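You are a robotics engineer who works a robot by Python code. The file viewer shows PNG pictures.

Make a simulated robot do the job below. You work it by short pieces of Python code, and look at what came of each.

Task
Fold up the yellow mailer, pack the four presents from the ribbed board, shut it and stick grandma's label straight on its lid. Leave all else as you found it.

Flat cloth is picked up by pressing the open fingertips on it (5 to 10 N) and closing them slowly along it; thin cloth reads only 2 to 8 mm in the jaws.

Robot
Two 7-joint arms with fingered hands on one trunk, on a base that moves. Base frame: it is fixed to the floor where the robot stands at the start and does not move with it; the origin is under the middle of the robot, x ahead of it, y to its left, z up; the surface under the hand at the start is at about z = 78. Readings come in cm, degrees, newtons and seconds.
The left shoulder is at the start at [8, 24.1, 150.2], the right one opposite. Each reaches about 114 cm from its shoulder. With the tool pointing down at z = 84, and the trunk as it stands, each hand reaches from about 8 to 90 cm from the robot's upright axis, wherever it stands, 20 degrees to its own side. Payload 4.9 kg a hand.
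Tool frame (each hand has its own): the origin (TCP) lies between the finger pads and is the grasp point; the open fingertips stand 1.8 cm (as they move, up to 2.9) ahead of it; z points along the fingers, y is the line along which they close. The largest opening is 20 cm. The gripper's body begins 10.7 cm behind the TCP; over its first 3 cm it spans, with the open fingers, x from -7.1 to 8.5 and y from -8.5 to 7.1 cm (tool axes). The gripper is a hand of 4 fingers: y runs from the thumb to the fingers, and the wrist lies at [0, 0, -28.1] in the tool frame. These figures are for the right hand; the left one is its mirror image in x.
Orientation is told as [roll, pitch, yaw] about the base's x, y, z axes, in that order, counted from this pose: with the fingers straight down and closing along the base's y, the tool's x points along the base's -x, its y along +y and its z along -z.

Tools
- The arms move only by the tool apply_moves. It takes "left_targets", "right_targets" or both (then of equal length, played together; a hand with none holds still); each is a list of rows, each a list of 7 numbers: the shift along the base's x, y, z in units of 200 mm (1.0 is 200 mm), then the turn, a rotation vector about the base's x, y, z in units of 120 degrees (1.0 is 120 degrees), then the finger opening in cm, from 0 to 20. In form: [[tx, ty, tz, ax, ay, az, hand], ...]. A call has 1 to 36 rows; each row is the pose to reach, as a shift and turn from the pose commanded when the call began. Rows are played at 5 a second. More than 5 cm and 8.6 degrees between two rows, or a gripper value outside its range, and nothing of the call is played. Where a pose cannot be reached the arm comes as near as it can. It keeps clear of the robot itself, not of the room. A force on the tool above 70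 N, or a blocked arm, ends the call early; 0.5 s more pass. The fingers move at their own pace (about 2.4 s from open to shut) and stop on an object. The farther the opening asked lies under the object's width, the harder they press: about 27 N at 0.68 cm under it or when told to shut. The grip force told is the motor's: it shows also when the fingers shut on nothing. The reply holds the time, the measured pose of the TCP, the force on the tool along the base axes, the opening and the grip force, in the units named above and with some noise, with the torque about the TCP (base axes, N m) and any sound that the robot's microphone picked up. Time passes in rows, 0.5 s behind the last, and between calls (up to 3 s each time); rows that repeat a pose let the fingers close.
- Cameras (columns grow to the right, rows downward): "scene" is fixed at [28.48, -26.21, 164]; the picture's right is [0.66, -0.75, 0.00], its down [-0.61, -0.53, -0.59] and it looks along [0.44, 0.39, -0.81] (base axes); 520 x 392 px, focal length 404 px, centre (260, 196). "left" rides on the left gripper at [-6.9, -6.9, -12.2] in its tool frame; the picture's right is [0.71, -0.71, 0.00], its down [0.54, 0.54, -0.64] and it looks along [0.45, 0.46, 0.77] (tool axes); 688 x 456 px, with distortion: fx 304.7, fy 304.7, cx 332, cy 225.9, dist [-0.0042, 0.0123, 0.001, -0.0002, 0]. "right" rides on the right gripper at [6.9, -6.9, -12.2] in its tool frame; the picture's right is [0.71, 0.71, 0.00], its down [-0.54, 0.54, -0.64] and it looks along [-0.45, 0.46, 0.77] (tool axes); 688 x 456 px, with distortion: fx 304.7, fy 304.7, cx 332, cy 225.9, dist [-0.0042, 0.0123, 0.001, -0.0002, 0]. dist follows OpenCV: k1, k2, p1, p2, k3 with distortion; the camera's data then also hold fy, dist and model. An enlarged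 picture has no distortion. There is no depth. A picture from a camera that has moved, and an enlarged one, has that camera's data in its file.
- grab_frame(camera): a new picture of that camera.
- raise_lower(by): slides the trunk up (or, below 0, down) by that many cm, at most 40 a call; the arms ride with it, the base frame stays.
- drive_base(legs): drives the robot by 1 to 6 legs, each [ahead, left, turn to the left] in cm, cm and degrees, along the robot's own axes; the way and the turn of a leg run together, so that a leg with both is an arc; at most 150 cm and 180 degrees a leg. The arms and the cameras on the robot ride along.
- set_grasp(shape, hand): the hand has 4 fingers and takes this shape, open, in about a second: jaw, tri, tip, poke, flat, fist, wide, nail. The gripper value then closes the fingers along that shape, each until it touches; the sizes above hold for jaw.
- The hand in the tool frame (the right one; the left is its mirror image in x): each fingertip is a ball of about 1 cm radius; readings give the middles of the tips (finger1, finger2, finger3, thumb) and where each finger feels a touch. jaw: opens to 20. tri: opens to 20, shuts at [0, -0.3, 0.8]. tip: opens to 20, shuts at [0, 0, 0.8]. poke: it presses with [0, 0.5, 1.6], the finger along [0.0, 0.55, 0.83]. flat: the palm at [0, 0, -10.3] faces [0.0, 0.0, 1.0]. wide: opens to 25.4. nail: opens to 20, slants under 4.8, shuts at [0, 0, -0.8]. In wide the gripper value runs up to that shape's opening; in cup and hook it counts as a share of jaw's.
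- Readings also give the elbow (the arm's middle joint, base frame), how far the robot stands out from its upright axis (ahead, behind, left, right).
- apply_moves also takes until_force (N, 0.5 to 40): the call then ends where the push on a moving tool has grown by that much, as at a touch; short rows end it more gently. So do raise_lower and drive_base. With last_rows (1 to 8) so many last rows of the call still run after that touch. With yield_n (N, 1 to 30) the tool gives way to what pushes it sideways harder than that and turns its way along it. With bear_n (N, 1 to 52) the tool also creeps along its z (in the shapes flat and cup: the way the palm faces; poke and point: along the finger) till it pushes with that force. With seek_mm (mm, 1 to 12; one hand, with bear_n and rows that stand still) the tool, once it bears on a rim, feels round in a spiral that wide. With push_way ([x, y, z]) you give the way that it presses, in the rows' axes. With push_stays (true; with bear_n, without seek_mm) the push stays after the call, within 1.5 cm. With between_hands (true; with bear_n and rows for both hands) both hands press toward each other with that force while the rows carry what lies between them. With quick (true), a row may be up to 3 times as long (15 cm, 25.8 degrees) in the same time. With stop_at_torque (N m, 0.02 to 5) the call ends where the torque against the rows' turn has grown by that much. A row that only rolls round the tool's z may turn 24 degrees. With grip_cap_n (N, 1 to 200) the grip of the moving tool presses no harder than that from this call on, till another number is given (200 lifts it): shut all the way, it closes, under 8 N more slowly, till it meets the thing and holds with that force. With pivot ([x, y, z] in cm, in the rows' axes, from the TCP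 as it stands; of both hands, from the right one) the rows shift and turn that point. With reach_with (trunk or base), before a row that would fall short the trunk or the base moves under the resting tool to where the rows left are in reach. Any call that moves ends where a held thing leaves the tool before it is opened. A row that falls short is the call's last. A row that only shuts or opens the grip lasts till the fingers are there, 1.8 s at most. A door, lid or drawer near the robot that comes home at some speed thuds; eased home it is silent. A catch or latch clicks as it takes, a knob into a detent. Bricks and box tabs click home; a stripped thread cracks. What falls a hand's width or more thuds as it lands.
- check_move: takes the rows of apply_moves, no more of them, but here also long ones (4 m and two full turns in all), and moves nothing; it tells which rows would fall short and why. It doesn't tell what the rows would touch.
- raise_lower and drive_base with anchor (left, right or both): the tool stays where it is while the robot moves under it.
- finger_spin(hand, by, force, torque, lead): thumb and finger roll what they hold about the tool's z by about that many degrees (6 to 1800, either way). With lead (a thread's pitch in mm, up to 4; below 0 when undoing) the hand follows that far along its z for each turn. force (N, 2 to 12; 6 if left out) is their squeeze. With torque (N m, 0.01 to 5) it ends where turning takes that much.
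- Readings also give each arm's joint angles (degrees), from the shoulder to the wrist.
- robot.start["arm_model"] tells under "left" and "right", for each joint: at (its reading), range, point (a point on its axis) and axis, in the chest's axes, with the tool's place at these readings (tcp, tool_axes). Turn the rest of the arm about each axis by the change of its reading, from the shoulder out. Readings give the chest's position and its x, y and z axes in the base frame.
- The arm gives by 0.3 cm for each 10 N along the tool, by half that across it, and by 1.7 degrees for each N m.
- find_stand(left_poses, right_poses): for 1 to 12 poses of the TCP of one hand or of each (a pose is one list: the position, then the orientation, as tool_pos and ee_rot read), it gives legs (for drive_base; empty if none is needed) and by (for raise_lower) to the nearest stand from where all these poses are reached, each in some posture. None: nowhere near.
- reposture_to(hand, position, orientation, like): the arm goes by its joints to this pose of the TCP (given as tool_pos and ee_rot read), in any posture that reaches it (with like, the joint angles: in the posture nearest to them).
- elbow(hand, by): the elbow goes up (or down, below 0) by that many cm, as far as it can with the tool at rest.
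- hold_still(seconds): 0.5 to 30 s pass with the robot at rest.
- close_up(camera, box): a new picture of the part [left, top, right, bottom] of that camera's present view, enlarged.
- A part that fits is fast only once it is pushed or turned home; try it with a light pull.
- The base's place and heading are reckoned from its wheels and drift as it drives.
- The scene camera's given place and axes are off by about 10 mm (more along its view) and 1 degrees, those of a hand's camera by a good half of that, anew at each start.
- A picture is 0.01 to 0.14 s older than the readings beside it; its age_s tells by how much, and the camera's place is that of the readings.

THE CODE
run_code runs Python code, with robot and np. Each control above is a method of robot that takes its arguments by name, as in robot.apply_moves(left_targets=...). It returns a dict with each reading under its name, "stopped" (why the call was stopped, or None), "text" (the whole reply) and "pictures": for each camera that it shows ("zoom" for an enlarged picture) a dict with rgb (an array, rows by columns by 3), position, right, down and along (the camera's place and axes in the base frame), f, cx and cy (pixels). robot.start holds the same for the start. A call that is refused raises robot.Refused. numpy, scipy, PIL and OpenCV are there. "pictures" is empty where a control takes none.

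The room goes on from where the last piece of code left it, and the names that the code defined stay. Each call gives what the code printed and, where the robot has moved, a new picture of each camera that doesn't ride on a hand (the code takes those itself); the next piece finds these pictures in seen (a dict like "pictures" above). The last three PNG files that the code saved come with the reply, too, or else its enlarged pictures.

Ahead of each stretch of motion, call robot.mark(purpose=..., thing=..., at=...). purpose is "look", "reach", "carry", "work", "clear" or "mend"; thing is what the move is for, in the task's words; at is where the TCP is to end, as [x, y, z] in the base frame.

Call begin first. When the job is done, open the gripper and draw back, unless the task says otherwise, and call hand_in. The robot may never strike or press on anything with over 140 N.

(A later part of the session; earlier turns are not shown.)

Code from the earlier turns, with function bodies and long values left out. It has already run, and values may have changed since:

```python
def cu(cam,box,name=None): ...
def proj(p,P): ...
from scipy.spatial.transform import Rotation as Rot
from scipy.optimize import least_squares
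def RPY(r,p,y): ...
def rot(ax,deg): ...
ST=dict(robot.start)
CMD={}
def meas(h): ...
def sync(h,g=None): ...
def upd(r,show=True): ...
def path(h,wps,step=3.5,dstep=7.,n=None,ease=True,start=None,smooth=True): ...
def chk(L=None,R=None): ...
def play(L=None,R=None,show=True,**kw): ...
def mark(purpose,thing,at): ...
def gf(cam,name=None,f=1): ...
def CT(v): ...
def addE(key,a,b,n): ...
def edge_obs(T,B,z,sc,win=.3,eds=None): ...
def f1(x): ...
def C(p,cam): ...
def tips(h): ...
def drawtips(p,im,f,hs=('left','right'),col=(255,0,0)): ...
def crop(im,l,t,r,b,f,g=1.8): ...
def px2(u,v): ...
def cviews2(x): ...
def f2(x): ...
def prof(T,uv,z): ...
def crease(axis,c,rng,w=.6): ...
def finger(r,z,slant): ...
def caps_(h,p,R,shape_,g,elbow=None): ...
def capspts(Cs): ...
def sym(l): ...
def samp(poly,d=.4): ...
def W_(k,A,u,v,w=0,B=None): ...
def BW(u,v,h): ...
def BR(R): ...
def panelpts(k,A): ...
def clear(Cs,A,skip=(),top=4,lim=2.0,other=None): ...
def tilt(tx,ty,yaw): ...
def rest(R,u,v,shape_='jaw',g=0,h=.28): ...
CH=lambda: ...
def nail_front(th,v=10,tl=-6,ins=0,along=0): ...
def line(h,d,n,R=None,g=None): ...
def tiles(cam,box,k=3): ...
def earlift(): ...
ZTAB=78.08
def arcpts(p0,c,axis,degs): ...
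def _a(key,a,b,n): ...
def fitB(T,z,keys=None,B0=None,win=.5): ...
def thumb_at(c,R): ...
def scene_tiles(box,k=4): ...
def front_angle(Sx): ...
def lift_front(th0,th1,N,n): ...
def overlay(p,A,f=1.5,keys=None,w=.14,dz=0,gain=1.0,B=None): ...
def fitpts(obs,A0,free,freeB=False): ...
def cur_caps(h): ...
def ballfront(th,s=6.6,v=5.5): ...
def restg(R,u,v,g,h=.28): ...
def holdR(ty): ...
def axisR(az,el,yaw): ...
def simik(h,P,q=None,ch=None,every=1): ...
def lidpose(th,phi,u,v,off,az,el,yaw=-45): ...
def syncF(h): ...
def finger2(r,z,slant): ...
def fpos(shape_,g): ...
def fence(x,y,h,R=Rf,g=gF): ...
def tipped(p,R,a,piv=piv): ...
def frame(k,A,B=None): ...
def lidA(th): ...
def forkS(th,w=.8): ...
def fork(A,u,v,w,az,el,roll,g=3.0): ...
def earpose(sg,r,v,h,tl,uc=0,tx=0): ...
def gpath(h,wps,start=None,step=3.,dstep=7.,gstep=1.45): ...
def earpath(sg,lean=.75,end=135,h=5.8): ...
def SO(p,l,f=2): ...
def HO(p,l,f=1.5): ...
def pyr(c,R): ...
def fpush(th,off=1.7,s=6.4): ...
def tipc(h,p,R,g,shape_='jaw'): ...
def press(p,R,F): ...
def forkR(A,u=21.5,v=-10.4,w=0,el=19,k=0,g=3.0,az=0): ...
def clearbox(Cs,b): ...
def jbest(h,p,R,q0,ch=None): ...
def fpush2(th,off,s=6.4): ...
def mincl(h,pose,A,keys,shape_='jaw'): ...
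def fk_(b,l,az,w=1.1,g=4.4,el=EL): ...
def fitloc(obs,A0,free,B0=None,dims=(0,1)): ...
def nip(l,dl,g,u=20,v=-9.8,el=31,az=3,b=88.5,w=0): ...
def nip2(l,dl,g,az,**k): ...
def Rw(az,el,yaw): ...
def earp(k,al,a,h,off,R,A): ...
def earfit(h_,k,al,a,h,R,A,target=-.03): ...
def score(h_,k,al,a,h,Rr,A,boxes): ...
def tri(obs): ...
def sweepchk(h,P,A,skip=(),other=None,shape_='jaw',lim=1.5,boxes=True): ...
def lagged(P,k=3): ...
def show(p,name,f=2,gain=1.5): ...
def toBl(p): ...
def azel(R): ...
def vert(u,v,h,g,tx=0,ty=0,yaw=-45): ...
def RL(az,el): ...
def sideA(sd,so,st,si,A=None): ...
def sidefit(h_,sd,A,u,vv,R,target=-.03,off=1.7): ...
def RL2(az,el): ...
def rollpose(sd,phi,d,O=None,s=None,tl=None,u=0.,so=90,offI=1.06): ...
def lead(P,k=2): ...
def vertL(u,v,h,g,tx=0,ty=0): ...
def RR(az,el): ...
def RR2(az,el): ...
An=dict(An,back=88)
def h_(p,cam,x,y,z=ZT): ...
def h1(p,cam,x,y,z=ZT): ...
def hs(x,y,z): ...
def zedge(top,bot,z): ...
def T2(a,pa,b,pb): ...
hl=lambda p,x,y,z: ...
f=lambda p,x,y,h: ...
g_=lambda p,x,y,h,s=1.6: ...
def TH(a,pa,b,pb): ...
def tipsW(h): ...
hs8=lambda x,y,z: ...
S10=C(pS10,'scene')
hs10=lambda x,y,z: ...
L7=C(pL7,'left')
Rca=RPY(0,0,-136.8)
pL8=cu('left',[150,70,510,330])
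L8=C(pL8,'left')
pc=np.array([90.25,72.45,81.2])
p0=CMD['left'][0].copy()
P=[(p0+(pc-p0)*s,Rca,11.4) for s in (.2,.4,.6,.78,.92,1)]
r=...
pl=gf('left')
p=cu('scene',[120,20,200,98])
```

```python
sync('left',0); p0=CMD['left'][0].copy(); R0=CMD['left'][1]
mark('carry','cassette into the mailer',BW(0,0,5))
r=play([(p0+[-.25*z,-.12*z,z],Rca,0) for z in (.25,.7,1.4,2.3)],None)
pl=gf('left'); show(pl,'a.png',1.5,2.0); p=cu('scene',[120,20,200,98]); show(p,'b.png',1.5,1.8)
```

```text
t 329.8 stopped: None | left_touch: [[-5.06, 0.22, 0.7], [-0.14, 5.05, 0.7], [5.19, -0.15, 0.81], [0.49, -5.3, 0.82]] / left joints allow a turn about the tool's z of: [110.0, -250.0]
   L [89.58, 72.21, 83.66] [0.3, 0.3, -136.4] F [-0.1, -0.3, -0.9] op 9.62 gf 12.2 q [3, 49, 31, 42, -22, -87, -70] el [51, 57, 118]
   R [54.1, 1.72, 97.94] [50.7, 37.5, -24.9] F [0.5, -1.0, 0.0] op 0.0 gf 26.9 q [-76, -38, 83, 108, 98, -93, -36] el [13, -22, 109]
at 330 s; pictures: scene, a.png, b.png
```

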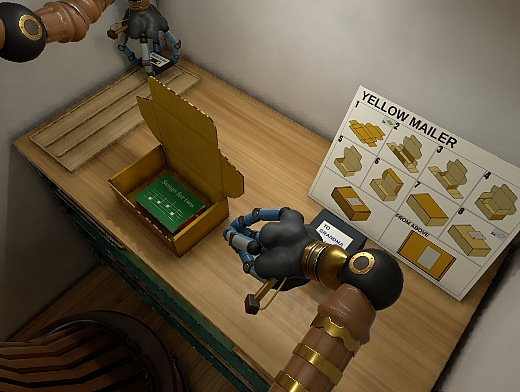

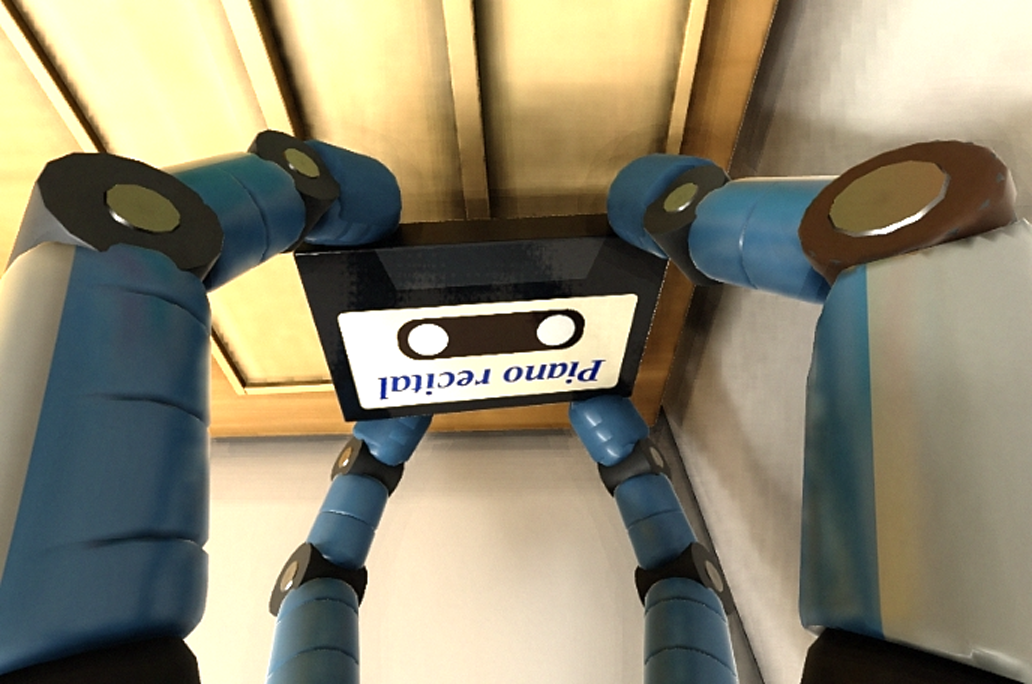

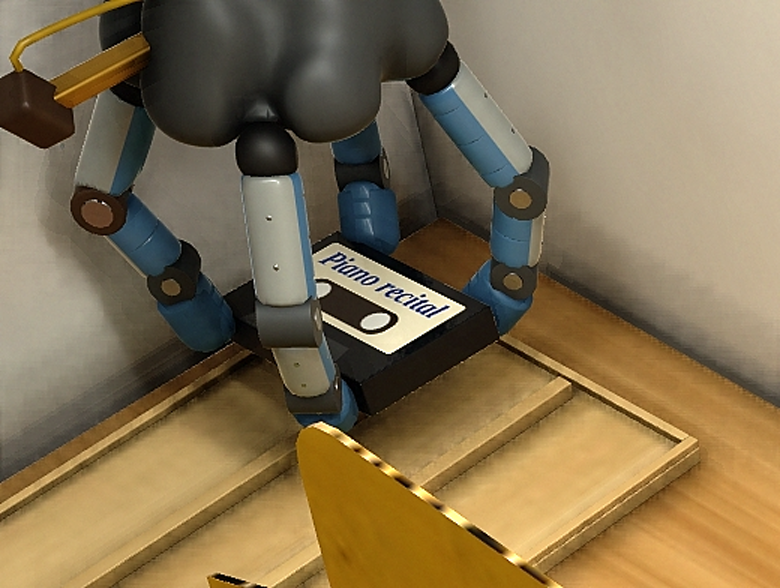

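```python
P=path('left',[(np.array([85,70,86.0]),Rca,0),(np.array([76,66.5,88.]),Rca,0)],step=3.2)
r=play(P,None)
r=robot.raise_lower(by=22,anchor='both'); upd(r); print(r['chest position'])
sync('left',0); sync('right',0)
Rpl=BR(tilt(0,-5.5,-135))
P=path('left',[(np.array([65,63.5,89.8]),Rca,0),(np.array([58.3,57.,90.7]),Rca,0),(BW(-1.5,20,12.8),BR(tilt(0,-2,-135)),0),(BW(-.8,5,12.6),Rpl,0),(BW(-.4,0.6,10.8),Rpl,0),(BW(-.1,-.2,8),Rpl,0),(BW(-.1,-.2,6.2),Rpl,0)],step=3.5)
P+=[(BW(-.1,-.2,5.4),Rpl,0),(BW(-.1,-.2,5.0),Rpl,0)]
cl=[min([c[0] for c in clear(caps_('left',p,R,'jaw',10),An,skip=('floor','table'),lim=3)] or [9]) for p,R,g in P]; print(cl)
o=simik('left',P,every=5)
```

```text
t 331.8 stopped: stopped in row 6 (left hand): the held thing left the tool; the commanded pose is now the measured one | left_touch: [[-4.77, -0.22, 0.54], [0.12, 4.8, 0.7], -, -] / left joints allow a turn about the tool's z of: [110.0, -280.0] / stopped in row 6 (left hand): the held thing left the tool; the commanded pose is now the measured one
   L [75.84, 66.21, 88.04] [0.0, 0.7, -136.4] F [0.4, -0.5, -0.2] op 8.79 gf 12.6 q [-13, 27, 35, 87, -16, -109, -71] el [38, 50, 106]
   R [54.09, 1.7, 97.94] [50.7, 37.5, -24.8] F [-0.3, 0.2, -0.1] op 0.0 gf 27.2 q [-76, -38, 83, 108, 98, -93, -36] el [13, -22, 109]
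t 335.7 stopped: None | left_touch: [[-4.79, -0.16, 0.71], [0.07, 4.85, 0.71], -, -]
   L [75.83, 66.32, 87.97] [0.0, 0.7, -136.4] F [0.1, 0.1, -1.7] op 8.75 gf 12.1 q [-9, 27, 36, 57, -16, -79, -68] el [38, 52, 128]
   R [54.03, 1.76, 97.75] [50.7, 37.5, -24.8] F [-0.4, 0.4, -0.4] op 0.0 gf 27.4 q [-81, -30, 78, 78, 91, -87, -63] el [16, -17, 127]
[7.44, 28.82, 166.23]
[9, 9, 9, 9, 9, 9, 9, 2.6, 1.8, 2.4, 2.4, 2.2, 1.9, 1.9, 1.8, 1.6, 1.3, 1.0, 0.9, 0.8, 0.8]
   0 [73.4 66.1 88.4] [-10  23  37  63 -14 -81 -69] 0.0 [ 36.  52. 126.]
   5 [61.5 61.1 90.3] [-22   3  34  89  -1 -91 -59] 0.0 [ 21.  53. 122.]
   10 [56.1 46.  90.9] [-33  -5  20  97  -1 -93 -34] 0.0 [ 16.  54. 121.]
   15 [56.3 31.  90.1] [-41   3  11  87  -5 -93 -17] 0.0 [ 20.  49. 122.]
   20 [56.7 28.3 83.1] [-42   7  10  72  -6 -82 -15] 0.0 [ 23.  47. 122.]
   20 [56.7 28.3 83.1] [-42   7  10  72  -6 -82 -15] 0.0 [ 23.  47. 122.]
at 336 s; pictures: scene
```

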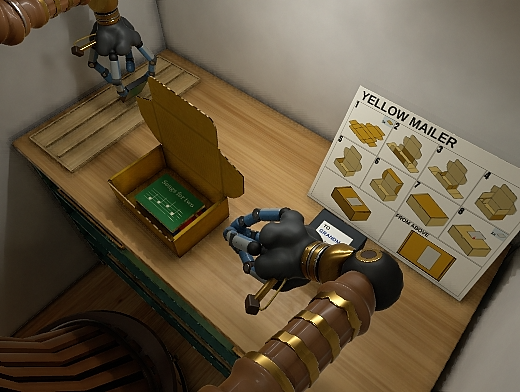

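```python
pl=gf('left'); show(pl,'a.png',2,1.8); pS11=cu('scene',[90,45,190,120]); show(pS11,'b.png',2,2.0); print(r['text'])
```

```text
clock: 335.7
left_tool_pos: [75.83, 66.32, 87.97]
left_ee_rot: [0.0, 0.7, -136.4]
left_ft_force: [0.1, 0.1, -1.7]
left_moment: [-0.01, -0.01, -0.01]
left_opening: 8.75
left_grasp_force: 12.1
left_shape: jaw
left_fingertips: [[-5.16, -0.58, 0.73], [0.55, 5.28, 0.71], [4.39, 0.0, 0.38], [-0.04, -4.88, 0.54]]
left_touch: [[-4.79, -0.16, 0.71], [0.07, 4.85, 0.71], -, -]
left_joint angles: [-8.7, 26.7, 35.9, 56.8, -15.8, -78.6, -68.3]
left_elbow: [37.97, 52.09, 127.72]
right_tool_pos: [54.03, 1.76, 97.75]
right_ee_rot: [50.7, 37.5, -24.8]
right_ft_force: [-0.4, 0.4, -0.4]
right_moment: [-0.02, 0.01, 0.01]
right_opening: 0.0
right_grasp_force: 27.4
right_shape: jaw
right_fingertips: [[0.93, 0.03, 0.87], [-0.08, 0.91, 0.91], [-0.98, 0.07, 0.87], [0.06, -0.92, 0.79]]
right_joint angles: [-81.3, -30.5, 78.1, 77.7, 90.7, -86.6, -62.7]
right_elbow: [15.92, -17.16, 127.11]
trunk travel left (down, up): [-68.1, 15.9]
robot x, y, heading: [6.97, 28.93, 0.7]
stands out: [77.2, 30.0, 44.7, 57.8]
chest position: [7.44, 28.82, 166.23]
chest axes: [[0.9999, 0.0103, -0.0035], [-0.0103, 0.9999, 0.0009], [0.0035, -0.0008, 1.0]]
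at 339 s; pictures: a.png, b.png
```

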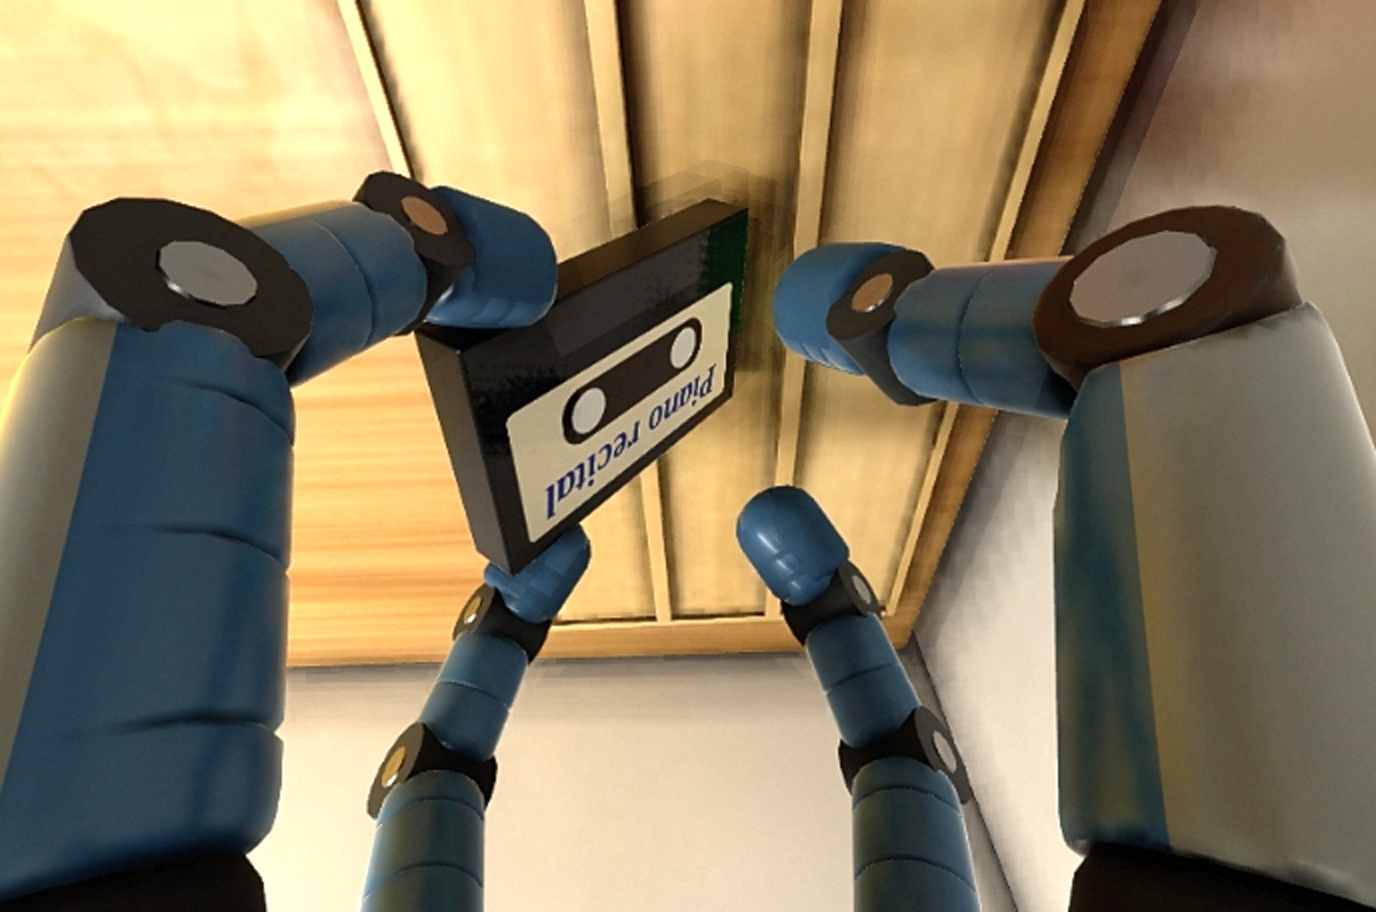

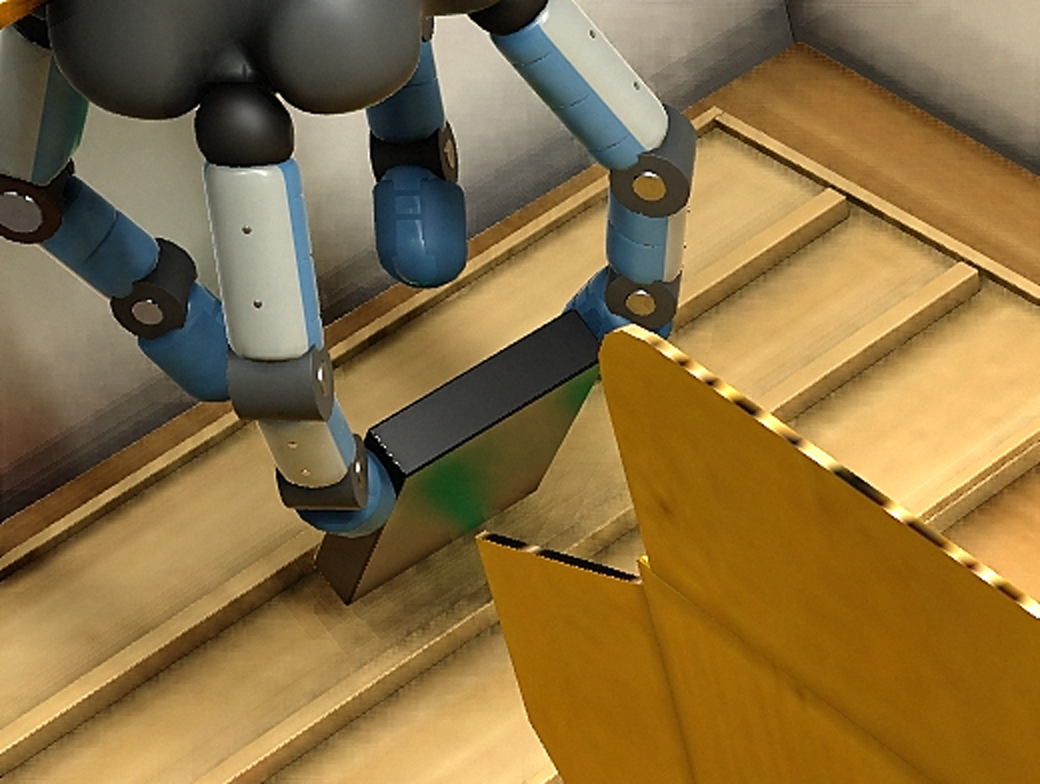

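```python
L9=C(pl,'left'); S11=C(pS11,'scene')
for nm,a,b in (('top near up',(462,350),(369,430)),('top far up',(512,574),(573,311)),('bot far up',(478,548),(601,357)),('bot near low',(710,199),(349,603)),('top near low',(748,208),(314,561))):
    print(nm,T2(L9,a,S11,b))
print(tipsW('left').round(2))
p_,R_=meas('left'); print((np.array([[-4.79,-.16,.71],[.07,4.85,.71]])@R_.T+p_).round(2))
print('ribs',hl(L9,604,20,79.85),hl(L9,660,600,79.85),hl(L9,818,20,79.85),hl(L9,780,600,79.85),'rim',hl(L9,350,10,79.4),hl(L9,400,165,79.4))
```

```text
top near up (array([72.34, 62.44, 89.06]), [0.12, 0.12])
top far up (array([79.16, 62.14, 89.23]), [0.18, 0.18])
bot far up (array([79.02, 61.05, 88.36]), [0.21, 0.21])
bot near low (array([72.75, 68.13, 79.45]), [0.03, 0.03])
top near low (array([72.71, 69.25, 80.45]), [0.06, 0.06])
[[71.7  63.19 87.18]
 [79.88 62.88 87.27]
 [79.01 69.35 87.64]
 [72.44 69.83 87.43]]
[[72.26 63.14 87.2 ]
 [79.23 62.86 87.26]]
ribs [67.88 65.16 79.85] [93.7  65.74 79.85] [68.07 70.93 79.85] [94.01 72.27 79.85] rim [67.5  58.29 79.4 ] [71.42 58.39 79.4 ]
at 339 s; pictures: none, as the robot has not moved
```

```python
sync('left',0); p_,R_=meas('left'); off=np.array([-2.36,2.35,.71]); pn=p_+R_@off; print(pn)
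E=np.array([68.13,78.6]); Lp=9.34
def pose(y,z,roll):
    R=rot('x',roll+1e-9)@R_; return (np.array([pn[0],y,z])-R@off,R,0)
P=[pose(63.0,86.8,0),pose(62.85,86.3,0.5)]
for a,ro in ((51,2),(45,4.5),(38.5,7),(32,9.5),(26,12)):
    P.append(pose(E[0]-Lp*np.cos(np.radians(a)),E[1]+Lp*np.sin(np.radians(a)),ro))
for s,ro in ((13,14),(6,15),(1.5,15),(0,15)):
    c,sn=np.cos(np.radians(s)),np.sin(np.radians(s)); P.append(pose(65.65-6.65*c+.8*sn,79.55+6.65*sn+.8*c,ro))
print((P[-1][1]@np.array([0,0,-28.])).round(1))
for p,R,g in P: print(p.round(2), (np.array(ST['left_fingertips'])@R.T+p)[:,1:].round(1).tolist())
print(chk(P,None)['stopped'])
```

```text
[75.7479694  62.99679727 87.23122087]
[-0.2 -7.5 27. ]
[75.83 66.32 87.54] [[63.2, 86.7], [62.9, 86.8], [69.4, 87.2], [69.8, 87.0]]
[75.83 66.17 87.07] [[63.0, 86.2], [62.7, 86.3], [69.2, 86.8], [69.7, 86.6]]
[75.83 65.55 86.71] [[62.4, 85.8], [62.1, 85.9], [68.6, 86.5], [69.1, 86.3]]
[75.83 64.78 86.2 ] [[61.7, 85.2], [61.4, 85.2], [67.8, 86.1], [68.3, 85.9]]
[75.83 64.03 85.55] [[61.0, 84.4], [60.7, 84.4], [67.1, 85.6], [67.6, 85.4]]
[75.83 63.36 84.83] [[60.4, 83.5], [60.1, 83.6], [66.4, 85.0], [66.9, 84.9]]
[75.83 62.83 84.11] [[59.9, 82.7], [59.6, 82.7], [65.9, 84.4], [66.4, 84.3]]
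[75.83 62.4  83.35] [[59.5, 81.8], [59.2, 81.8], [65.4, 83.8], [65.9, 83.7]]
[75.83 62.14 82.61] [[59.3, 81.0], [59.0, 81.0], [65.2, 83.1], [65.7, 83.0]]
[75.83 62.04 82.1 ] [[59.2, 80.5], [58.9, 80.5], [65.1, 82.6], [65.6, 82.5]]
[75.83 62.02 81.92] [[59.2, 80.3], [58.9, 80.4], [65.0, 82.4], [65.5, 82.3]]
check: every row is in reach
left fingertips at the last pose, as now bent (base frame): [[71.7, 59.2, 80.3], [80.0, 58.9, 80.4], [79.0, 65.0, 82.3], [72.6, 65.5, 82.2]]
None
at 341 s; pictures: scene
```

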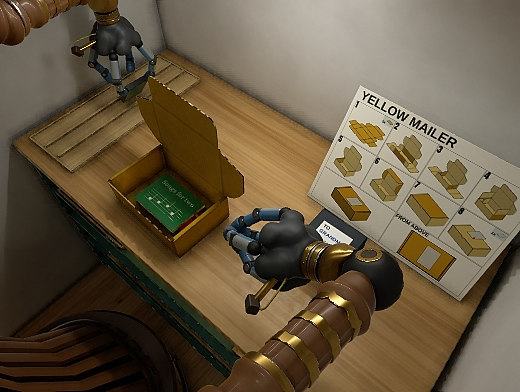

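```python
mark('mend','cassette: lay it down to grip it anew',P[-1][0])
r=play(P,None,until_force=6)
print(tipsW('left').round(2))
pl=gf('left'); show(pl,'a.png',2,1.8); pS11=cu('scene',[90,55,190,130]); show(pS11,'b.png',2,2.0)
```

```text
t 344.5 stopped: None | left_touch: [[-4.73, -0.22, 0.63], [0.21, 4.73, 0.6], [4.07, 0.59, 1.49], -] / left joints allow a turn about the tool's z of: [130.0, -230.0]
   L [75.75, 62.0, 82.02] [-11.0, 11.0, -137.5] F [-0.3, -0.2, 1.7] op 8.73 gf 12.1 q [-13, 28, 29, 43, -31, -66, -48] el [39, 50, 128]
   R [53.98, 1.7, 97.84] [50.7, 37.5, -24.9] F [-0.5, -0.9, 0.2] op 0.0 gf 27.2 q [-81, -31, 78, 78, 91, -87, -62] el [16, -17, 127]
[[71.62 59.12 80.56]
 [79.86 59.06 80.6 ]
 [78.93 65.01 82.49]
 [72.36 65.53 82.41]]
at 346 s; pictures: scene, a.png, b.png
```

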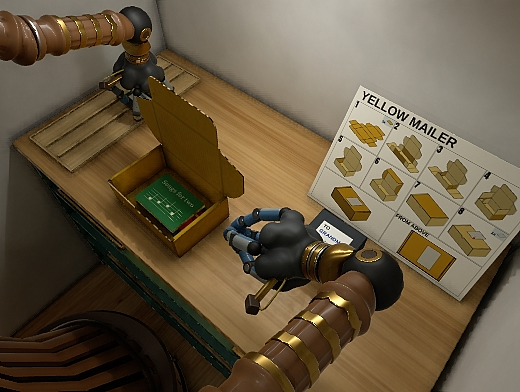

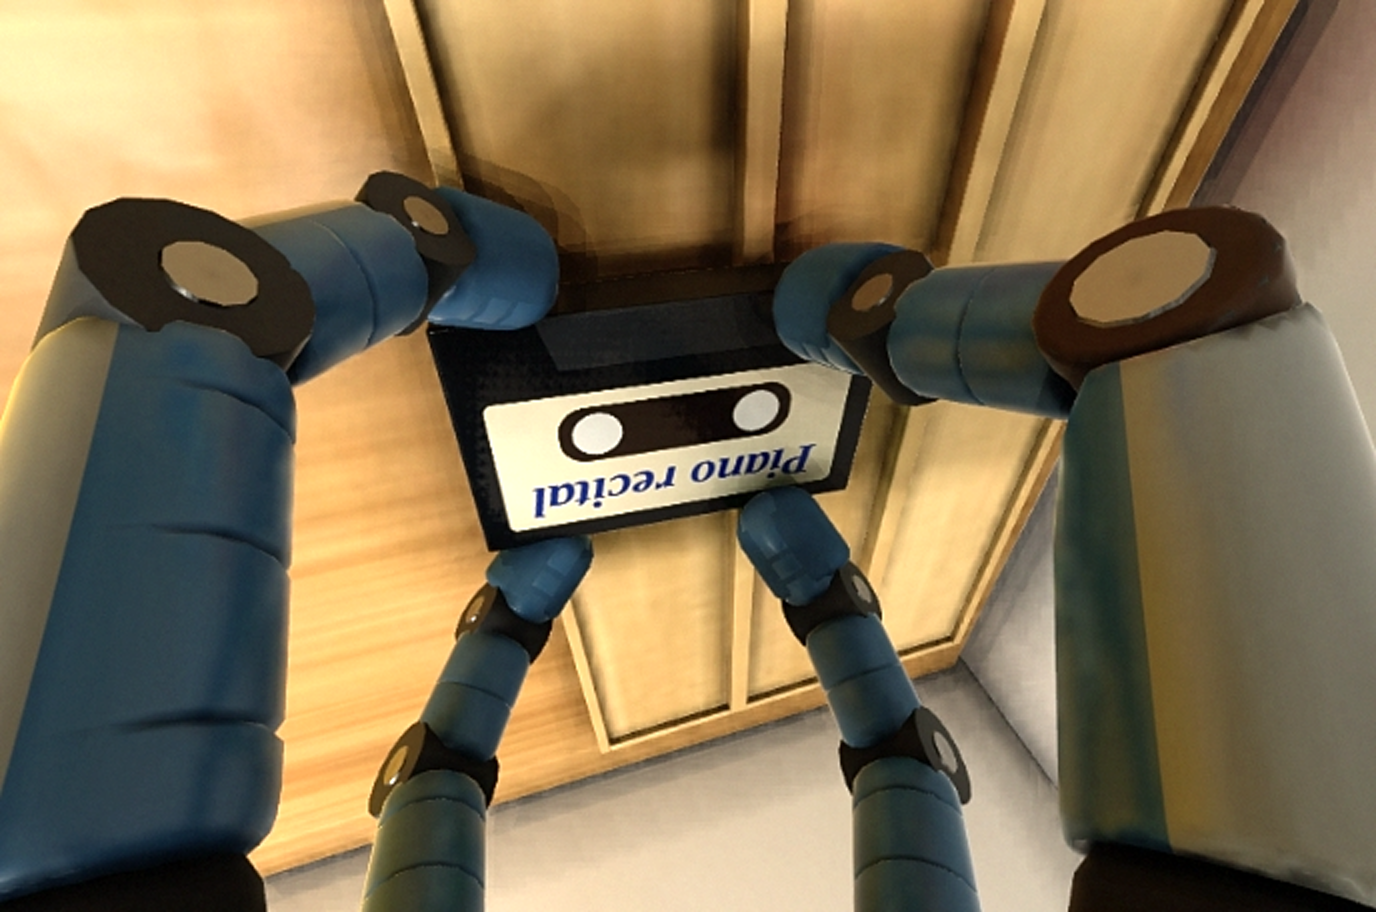

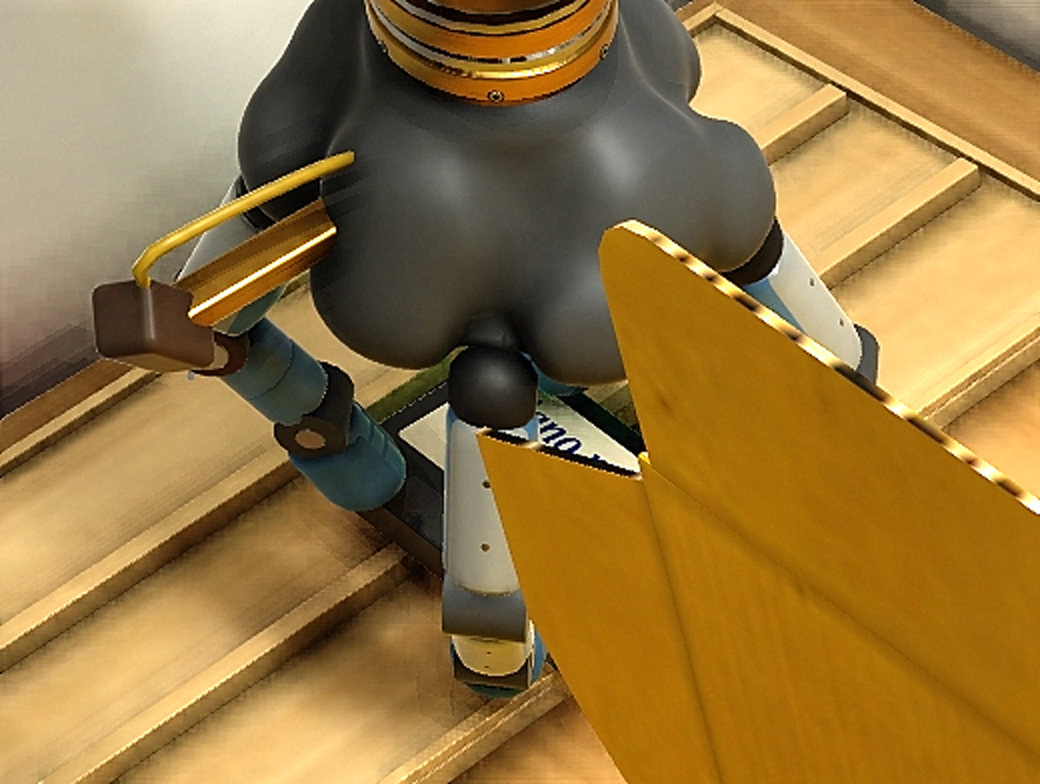

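```python
sync('left',0); p0,R0,_=CMD['left']
Rg=rot('x',3.7)@RPY(0,0,-136.5); pg=np.array([75.75,62.65,81.35])
from scipy.spatial.transform import Slerp
sl=Slerp([0,1],Rot.from_matrix([R0,Rg]))
P=[(p0,R0,12)]*4+[(p0+(pg-p0)*s,sl(s).as_matrix(),12) for s in (.15,.4,.65,.87,1)]
r=play(P[:4],None)
pl=gf('left'); L9=C(pl,'left'); show(pl,'a.png',2,1.8)
print(tipsW('left').round(2))
```

```text
t 350.3 stopped: None | left_mean force: [-0.01, -0.24, 1.86] / left_touch: [[-6.86, -0.39, 1.63], -, -, -] / right_mean force: [0.13, -0.04, -0.01] / left joints allow a turn about the tool's z of: [130.0, -230.0]
   L [75.59, 61.92, 81.67] [-10.9, 10.7, -137.4] F [-1.1, -2.7, 1.8] op 12.04 gf 0.0 q [-12, 28, 29, 42, -31, -66, -49] el [39, 50, 128]
   R [53.98, 1.68, 97.84] [50.7, 37.5, -24.9] F [-0.2, -0.1, 0.4] op 0.0 gf 26.8 q [-81, -31, 78, 78, 91, -87, -62] el [16, -17, 127]
[[70.56 57.3  79.6 ]
 [80.46 57.24 79.6 ]
 [80.67 66.74 82.13]
 [70.71 67.03 82.27]]
at 350 s; pictures: scene, a.png
```

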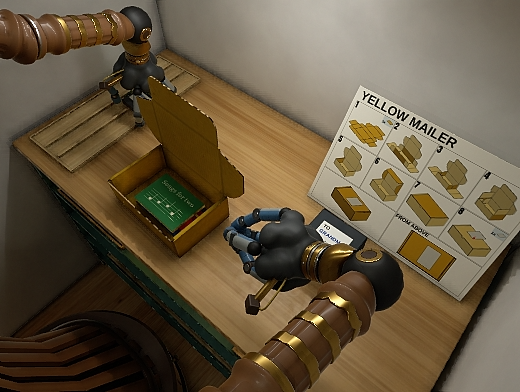

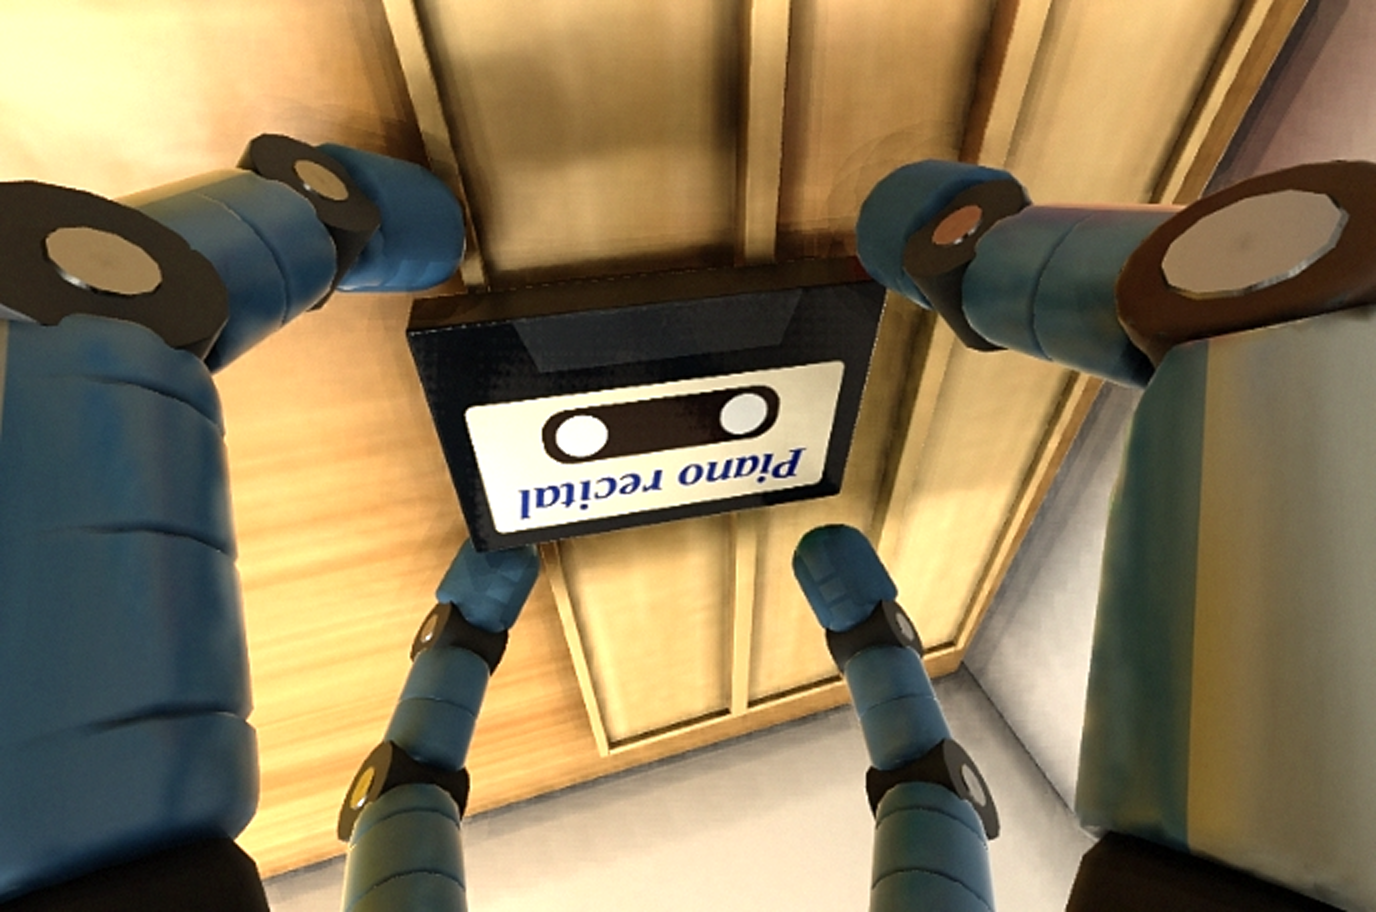

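```python
for zr,zl in ((80.75,81.6),(81.0,81.7)):
    Q=np.array([hl(L9,406,333,zr),hl(L9,886,279,zl),hl(L9,838,493,zl),hl(L9,477,552,zr)]); print(Q.tolist(),[round(float(np.linalg.norm(Q[i]-Q[i-1])),2) for i in range(4)],Q.mean(0).round(2))
print('rim',hl(L9,385,5,79.2),hl(L9,412,5,79.2),hl(L9,465,285,79.2),hl(L9,484,285,79.2),'bottom near right',hl(L9,412,301,79.15))
p_,R_=meas('left'); print(np.array([-6.86,-.39,1.63])@R_.T+p_)
```

```text
[[72.38, 56.84, 80.75], [72.39, 67.7, 81.6], [79.34, 67.64, 81.6], [79.39, 56.77, 80.75]] [7.01, 10.89, 6.95, 10.9] [75.88 62.24 81.18]
[[72.25, 56.89, 81.0], [72.34, 67.63, 81.7], [79.23, 67.57, 81.7], [79.13, 56.82, 81.0]] [6.88, 10.76, 6.89, 10.77] [75.74 62.23 81.35]
rim [66.9 58.  79.2] [66.92 58.45 79.2 ] [72.16 58.14 79.2 ] [72.23 58.56 79.2 ] bottom near right [72.39 56.89 79.15]
[70.36899523 58.05803227 78.89602911]
at 350 s; pictures: none, as the robot has not moved
```

```python
sync('left',12); p0,R0,_=CMD['left']
Rg=rot('x',3.2)@RPY(0,0,-135.3); pg=np.array([75.65,62.4,81.05]); sl=Slerp([0,1],Rot.from_matrix([R0,Rg]))
P=[(p0+(pg-p0)*s+[0,0,dz],sl(s).as_matrix(),12) for s,dz in ((.1,.3),(.35,.4),(.62,.35),(.86,.2),(1,.05),(1,0))]
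mark('mend','cassette: grip it anew',pg)
r=play(P,None,until_force=6)
print(tipsW('left').round(2))
if not r['stopped']:
    r=play([(pg,Rg,0)]*7,None,grip_cap_n=14)
    print(tipsW('left').round(2))
pl=gf('left'); show(pl,'a.png',1.5,2.0); p=cu('scene',[90,55,190,130]); show(p,'b.png',1.5,2.0)
```

```text
t 352.0 stopped: None | left_touch: [[-6.93, -0.6, 1.9], -, -, -] / left joints allow a turn about the tool's z of: [120.0, -240.0]
   L [75.98, 62.35, 81.42] [-2.3, 2.4, -135.5] F [-0.1, 1.1, 2.3] op 11.98 gf 0.0 q [-8, 30, 33, 41, -20, -66, -60] el [40, 52, 129]
   R [53.98, 1.7, 97.84] [50.7, 37.5, -24.8] F [-1.2, 0.3, 0.6] op 0.0 gf 27.1 q [-81, -31, 78, 78, 91, -87, -63] el [16, -17, 127]
[[70.96 57.64 80.38]
 [80.92 57.42 80.34]
 [80.98 67.24 80.86]
 [71.02 67.39 80.97]]
t 354.3 stopped: None | left_mean force: [-0.25, -0.4, 0.97] / left_touch: [[-5.1, 0.06, 0.69], [-0.17, 4.97, 0.7], [5.35, -0.1, 0.69], [0.53, -5.07, 0.71]] / right_mean force: [-0.05, -0.11, -0.13] / left joints allow a turn about the tool's z of: [120.0, -240.0]
   L [75.99, 62.49, 81.28] [-2.2, 2.3, -135.5] F [0.0, 0.4, -0.3] op 9.54 gf 13.8 q [-8, 30, 33, 41, -20, -66, -60] el [40, 52, 129]
   R [53.99, 1.7, 97.84] [50.7, 37.5, -24.9] F [-0.3, -0.1, 0.2] op 0.0 gf 26.6 q [-81, -31, 78, 78, 91, -87, -63] el [16, -17, 127]
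[[71.73 58.83 80.39]
 [80.11 58.92 80.4 ]
 [80.4  66.36 80.77]
 [72.17 66.61 80.7 ]]
at 354 s; pictures: scene, a.png, b.png
```

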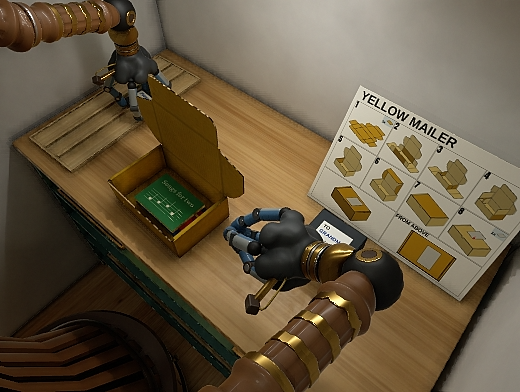

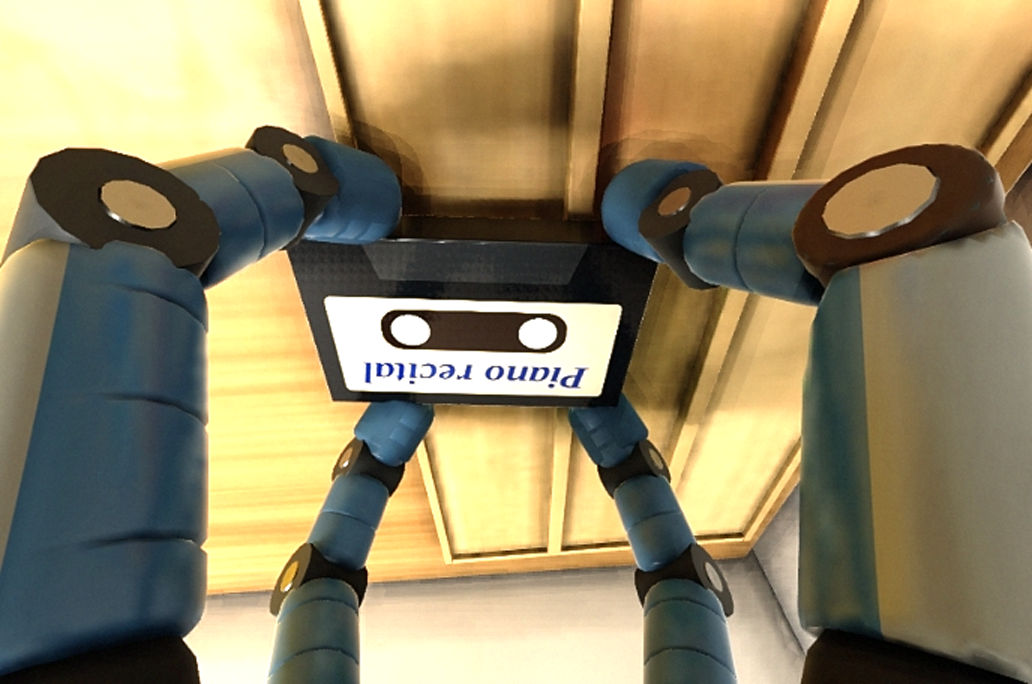

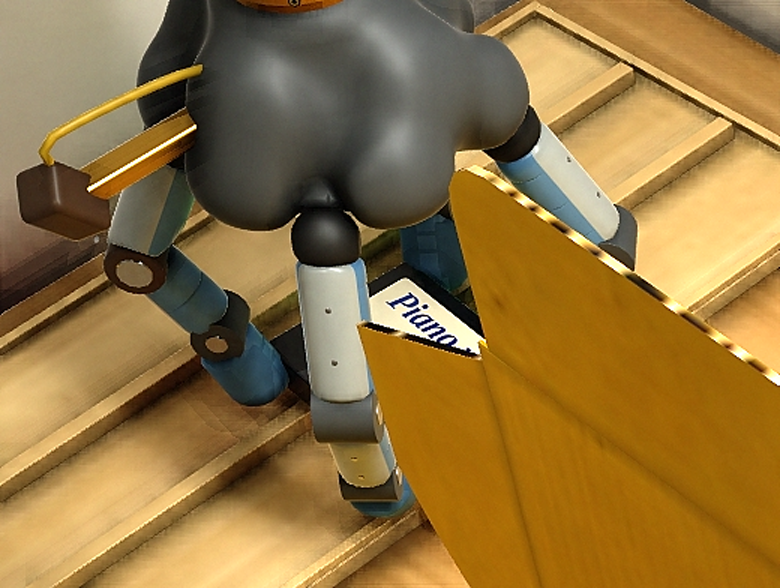

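```python
pL10=cu('left',[170,120,470,310]); L10=C(pL10,'left'); show(pL10,'a.png',2,3.0)
```

```text
at 354 s; pictures: a.png
```

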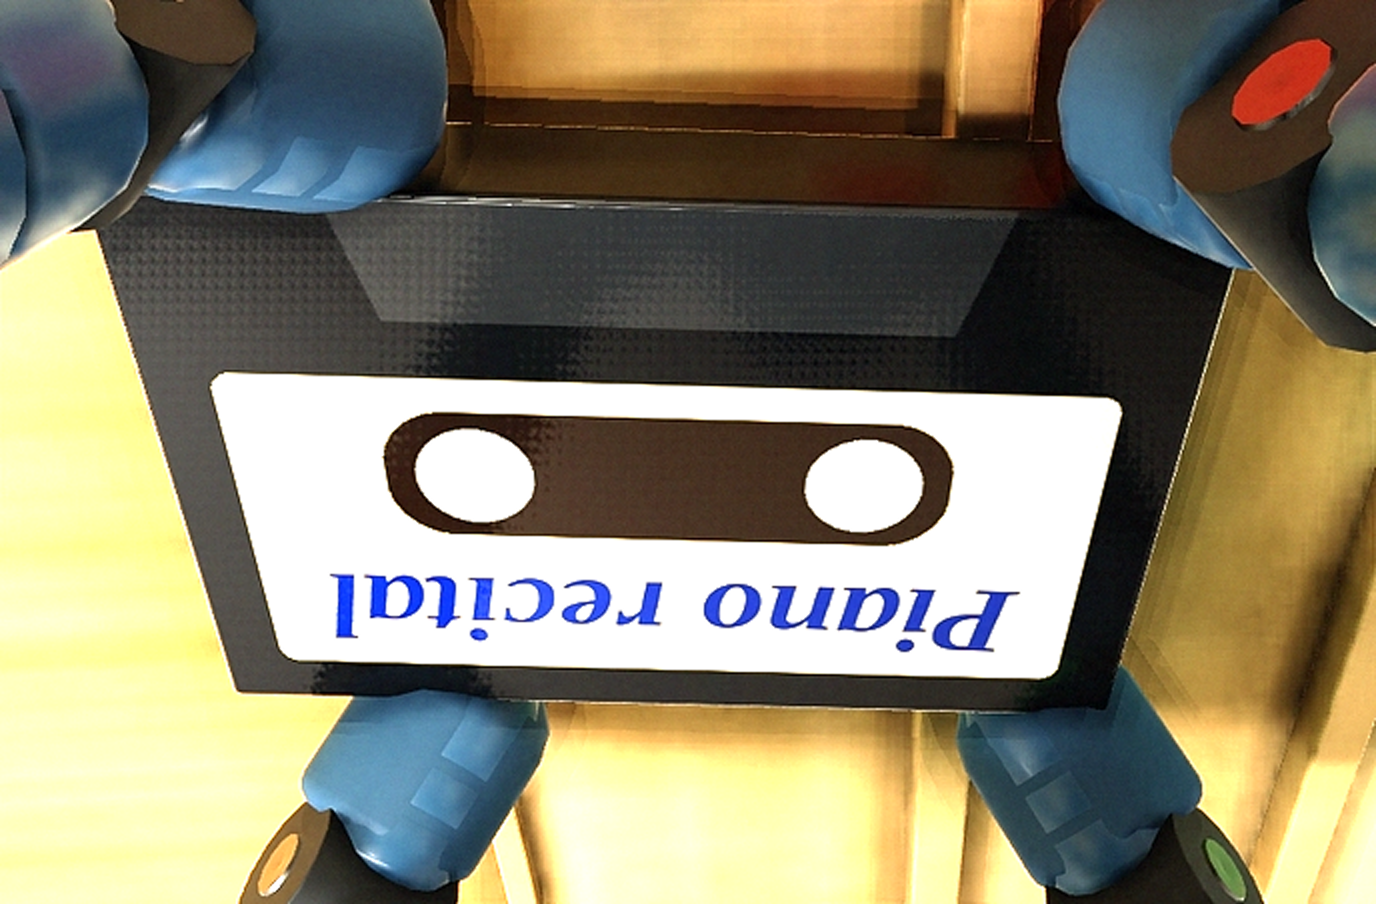

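```python
def inter(a,b,c,d):
    l1=np.cross([*a,1],[*b,1]); l2=np.cross([*c,1],[*d,1]); x=np.cross(l1,l2); return x[:2]/x[2]
nr=inter((400,195),(1060,208),(98,230),(236,691)); nl=inter((400,195),(1060,208),(1234,268),(1107,709))
pts2=[nr,nl,(1107,709),(236,691)]; mod=np.array([[-3.45,-5.43,0],[-3.45,5.43,0],[3.45,5.43,0],[3.45,-5.43,0]])
def f(x):
    W=mod@Rot.from_rotvec(x[3:]).as_matrix().T+x[:3]; return (proj(L10,W)*2-np.array(pts2)).ravel()
s=least_squares(f,[76,62.3,81.2,0,0,0]); Rc=Rot.from_rotvec(s.x[3:]).as_matrix(); print(s.x[:3].round(2),np.degrees(s.x[3:]).round(1),np.abs(s.fun).max().round(1))
p_,R_=meas('left'); tw=np.array(ST['left_touch'],float)@R_.T+p_ if not isinstance(ST['left_touch'],str) else None
print(((tipsW('left')-s.x[:3])@Rc).round(2))
```

```text
[76.1  61.94 81.31] [ 3.4 -0.  -2.3] 2.2
[[-4.24 -3.33 -0.73]
 [ 4.13 -2.91 -0.73]
 [ 4.11  4.55 -0.8 ]
 [-4.12  4.47 -0.88]]
at 354 s; pictures: none, as the robot has not moved
```

```python
sync('left',0); p0,R0,_=CMD['left']; RLb=BR(tilt(0,0,-133))
P=[(p0+[0,0,.4],R0,0),(p0+[-.3,0,1.2],R0,0)]
P+=path('left',[(np.array([73.5,62.5,84.8]),R0,0),(np.array([65.5,61.5,88.5]),RPY(0,0,-135.5),0),(np.array([58.5,56.,90.4]),RLb,0),(BW(-1.5,20,12.6),RLb,0),(BW(-.8,5.5,12.5),RLb,0),(BW(-.4,1.2,10.8),RLb,0),(BW(-.1,.4,8),RLb,0),(BW(-.1,.4,6.0),RLb,0)],step=3.3,start=P[-1])
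P+=[(BW(-.1,.4,5.2),RLb,0),(BW(-.1,.4,4.85),RLb,0)]
cl=[min([c[0] for c in clear(caps_('left',p,R,'jaw',10),An,skip=('floor','table'),lim=3)] or [9]) for p,R,g in P]; print(cl)
if min(cl)>0.4:
    mark('carry','cassette into the mailer',P[-1][0])
    r=play(P,None)
    pl=gf('left'); show(pl,'a.png',1.5,2.2)
```

```text
[9, 9, 9, 9, 9, 9, 9, 9, 9, 3.0, 1.4, 1.9, 2.2, 2.1, 2.0, 1.8, 1.7, 1.6, 1.3, 1.1, 0.8, 0.7, 0.7, 0.7]
t 359.5 stopped: None | left_touch: [[-5.15, 0.23, 0.67], [-0.07, 5.13, 0.7], [5.29, -0.14, 0.75], [0.53, -5.05, 0.76]] / left joints allow a turn about the tool's z of: [150.0, -190.0]
   L [56.66, 28.95, 82.88] [-0.3, 0.5, -135.2] F [0.1, 0.0, -1.4] op 9.53 gf 13.9 q [-40, 5, 10, 75, -2, -80, -16] el [21, 48, 122]
   R [53.97, 1.71, 97.85] [50.7, 37.5, -24.8] F [0.5, 0.2, 0.0] op 0.0 gf 27.0 q [-82, -30, 78, 78, 91, -86, -63] el [16, -17, 127]
at 360 s; pictures: scene, a.png
```

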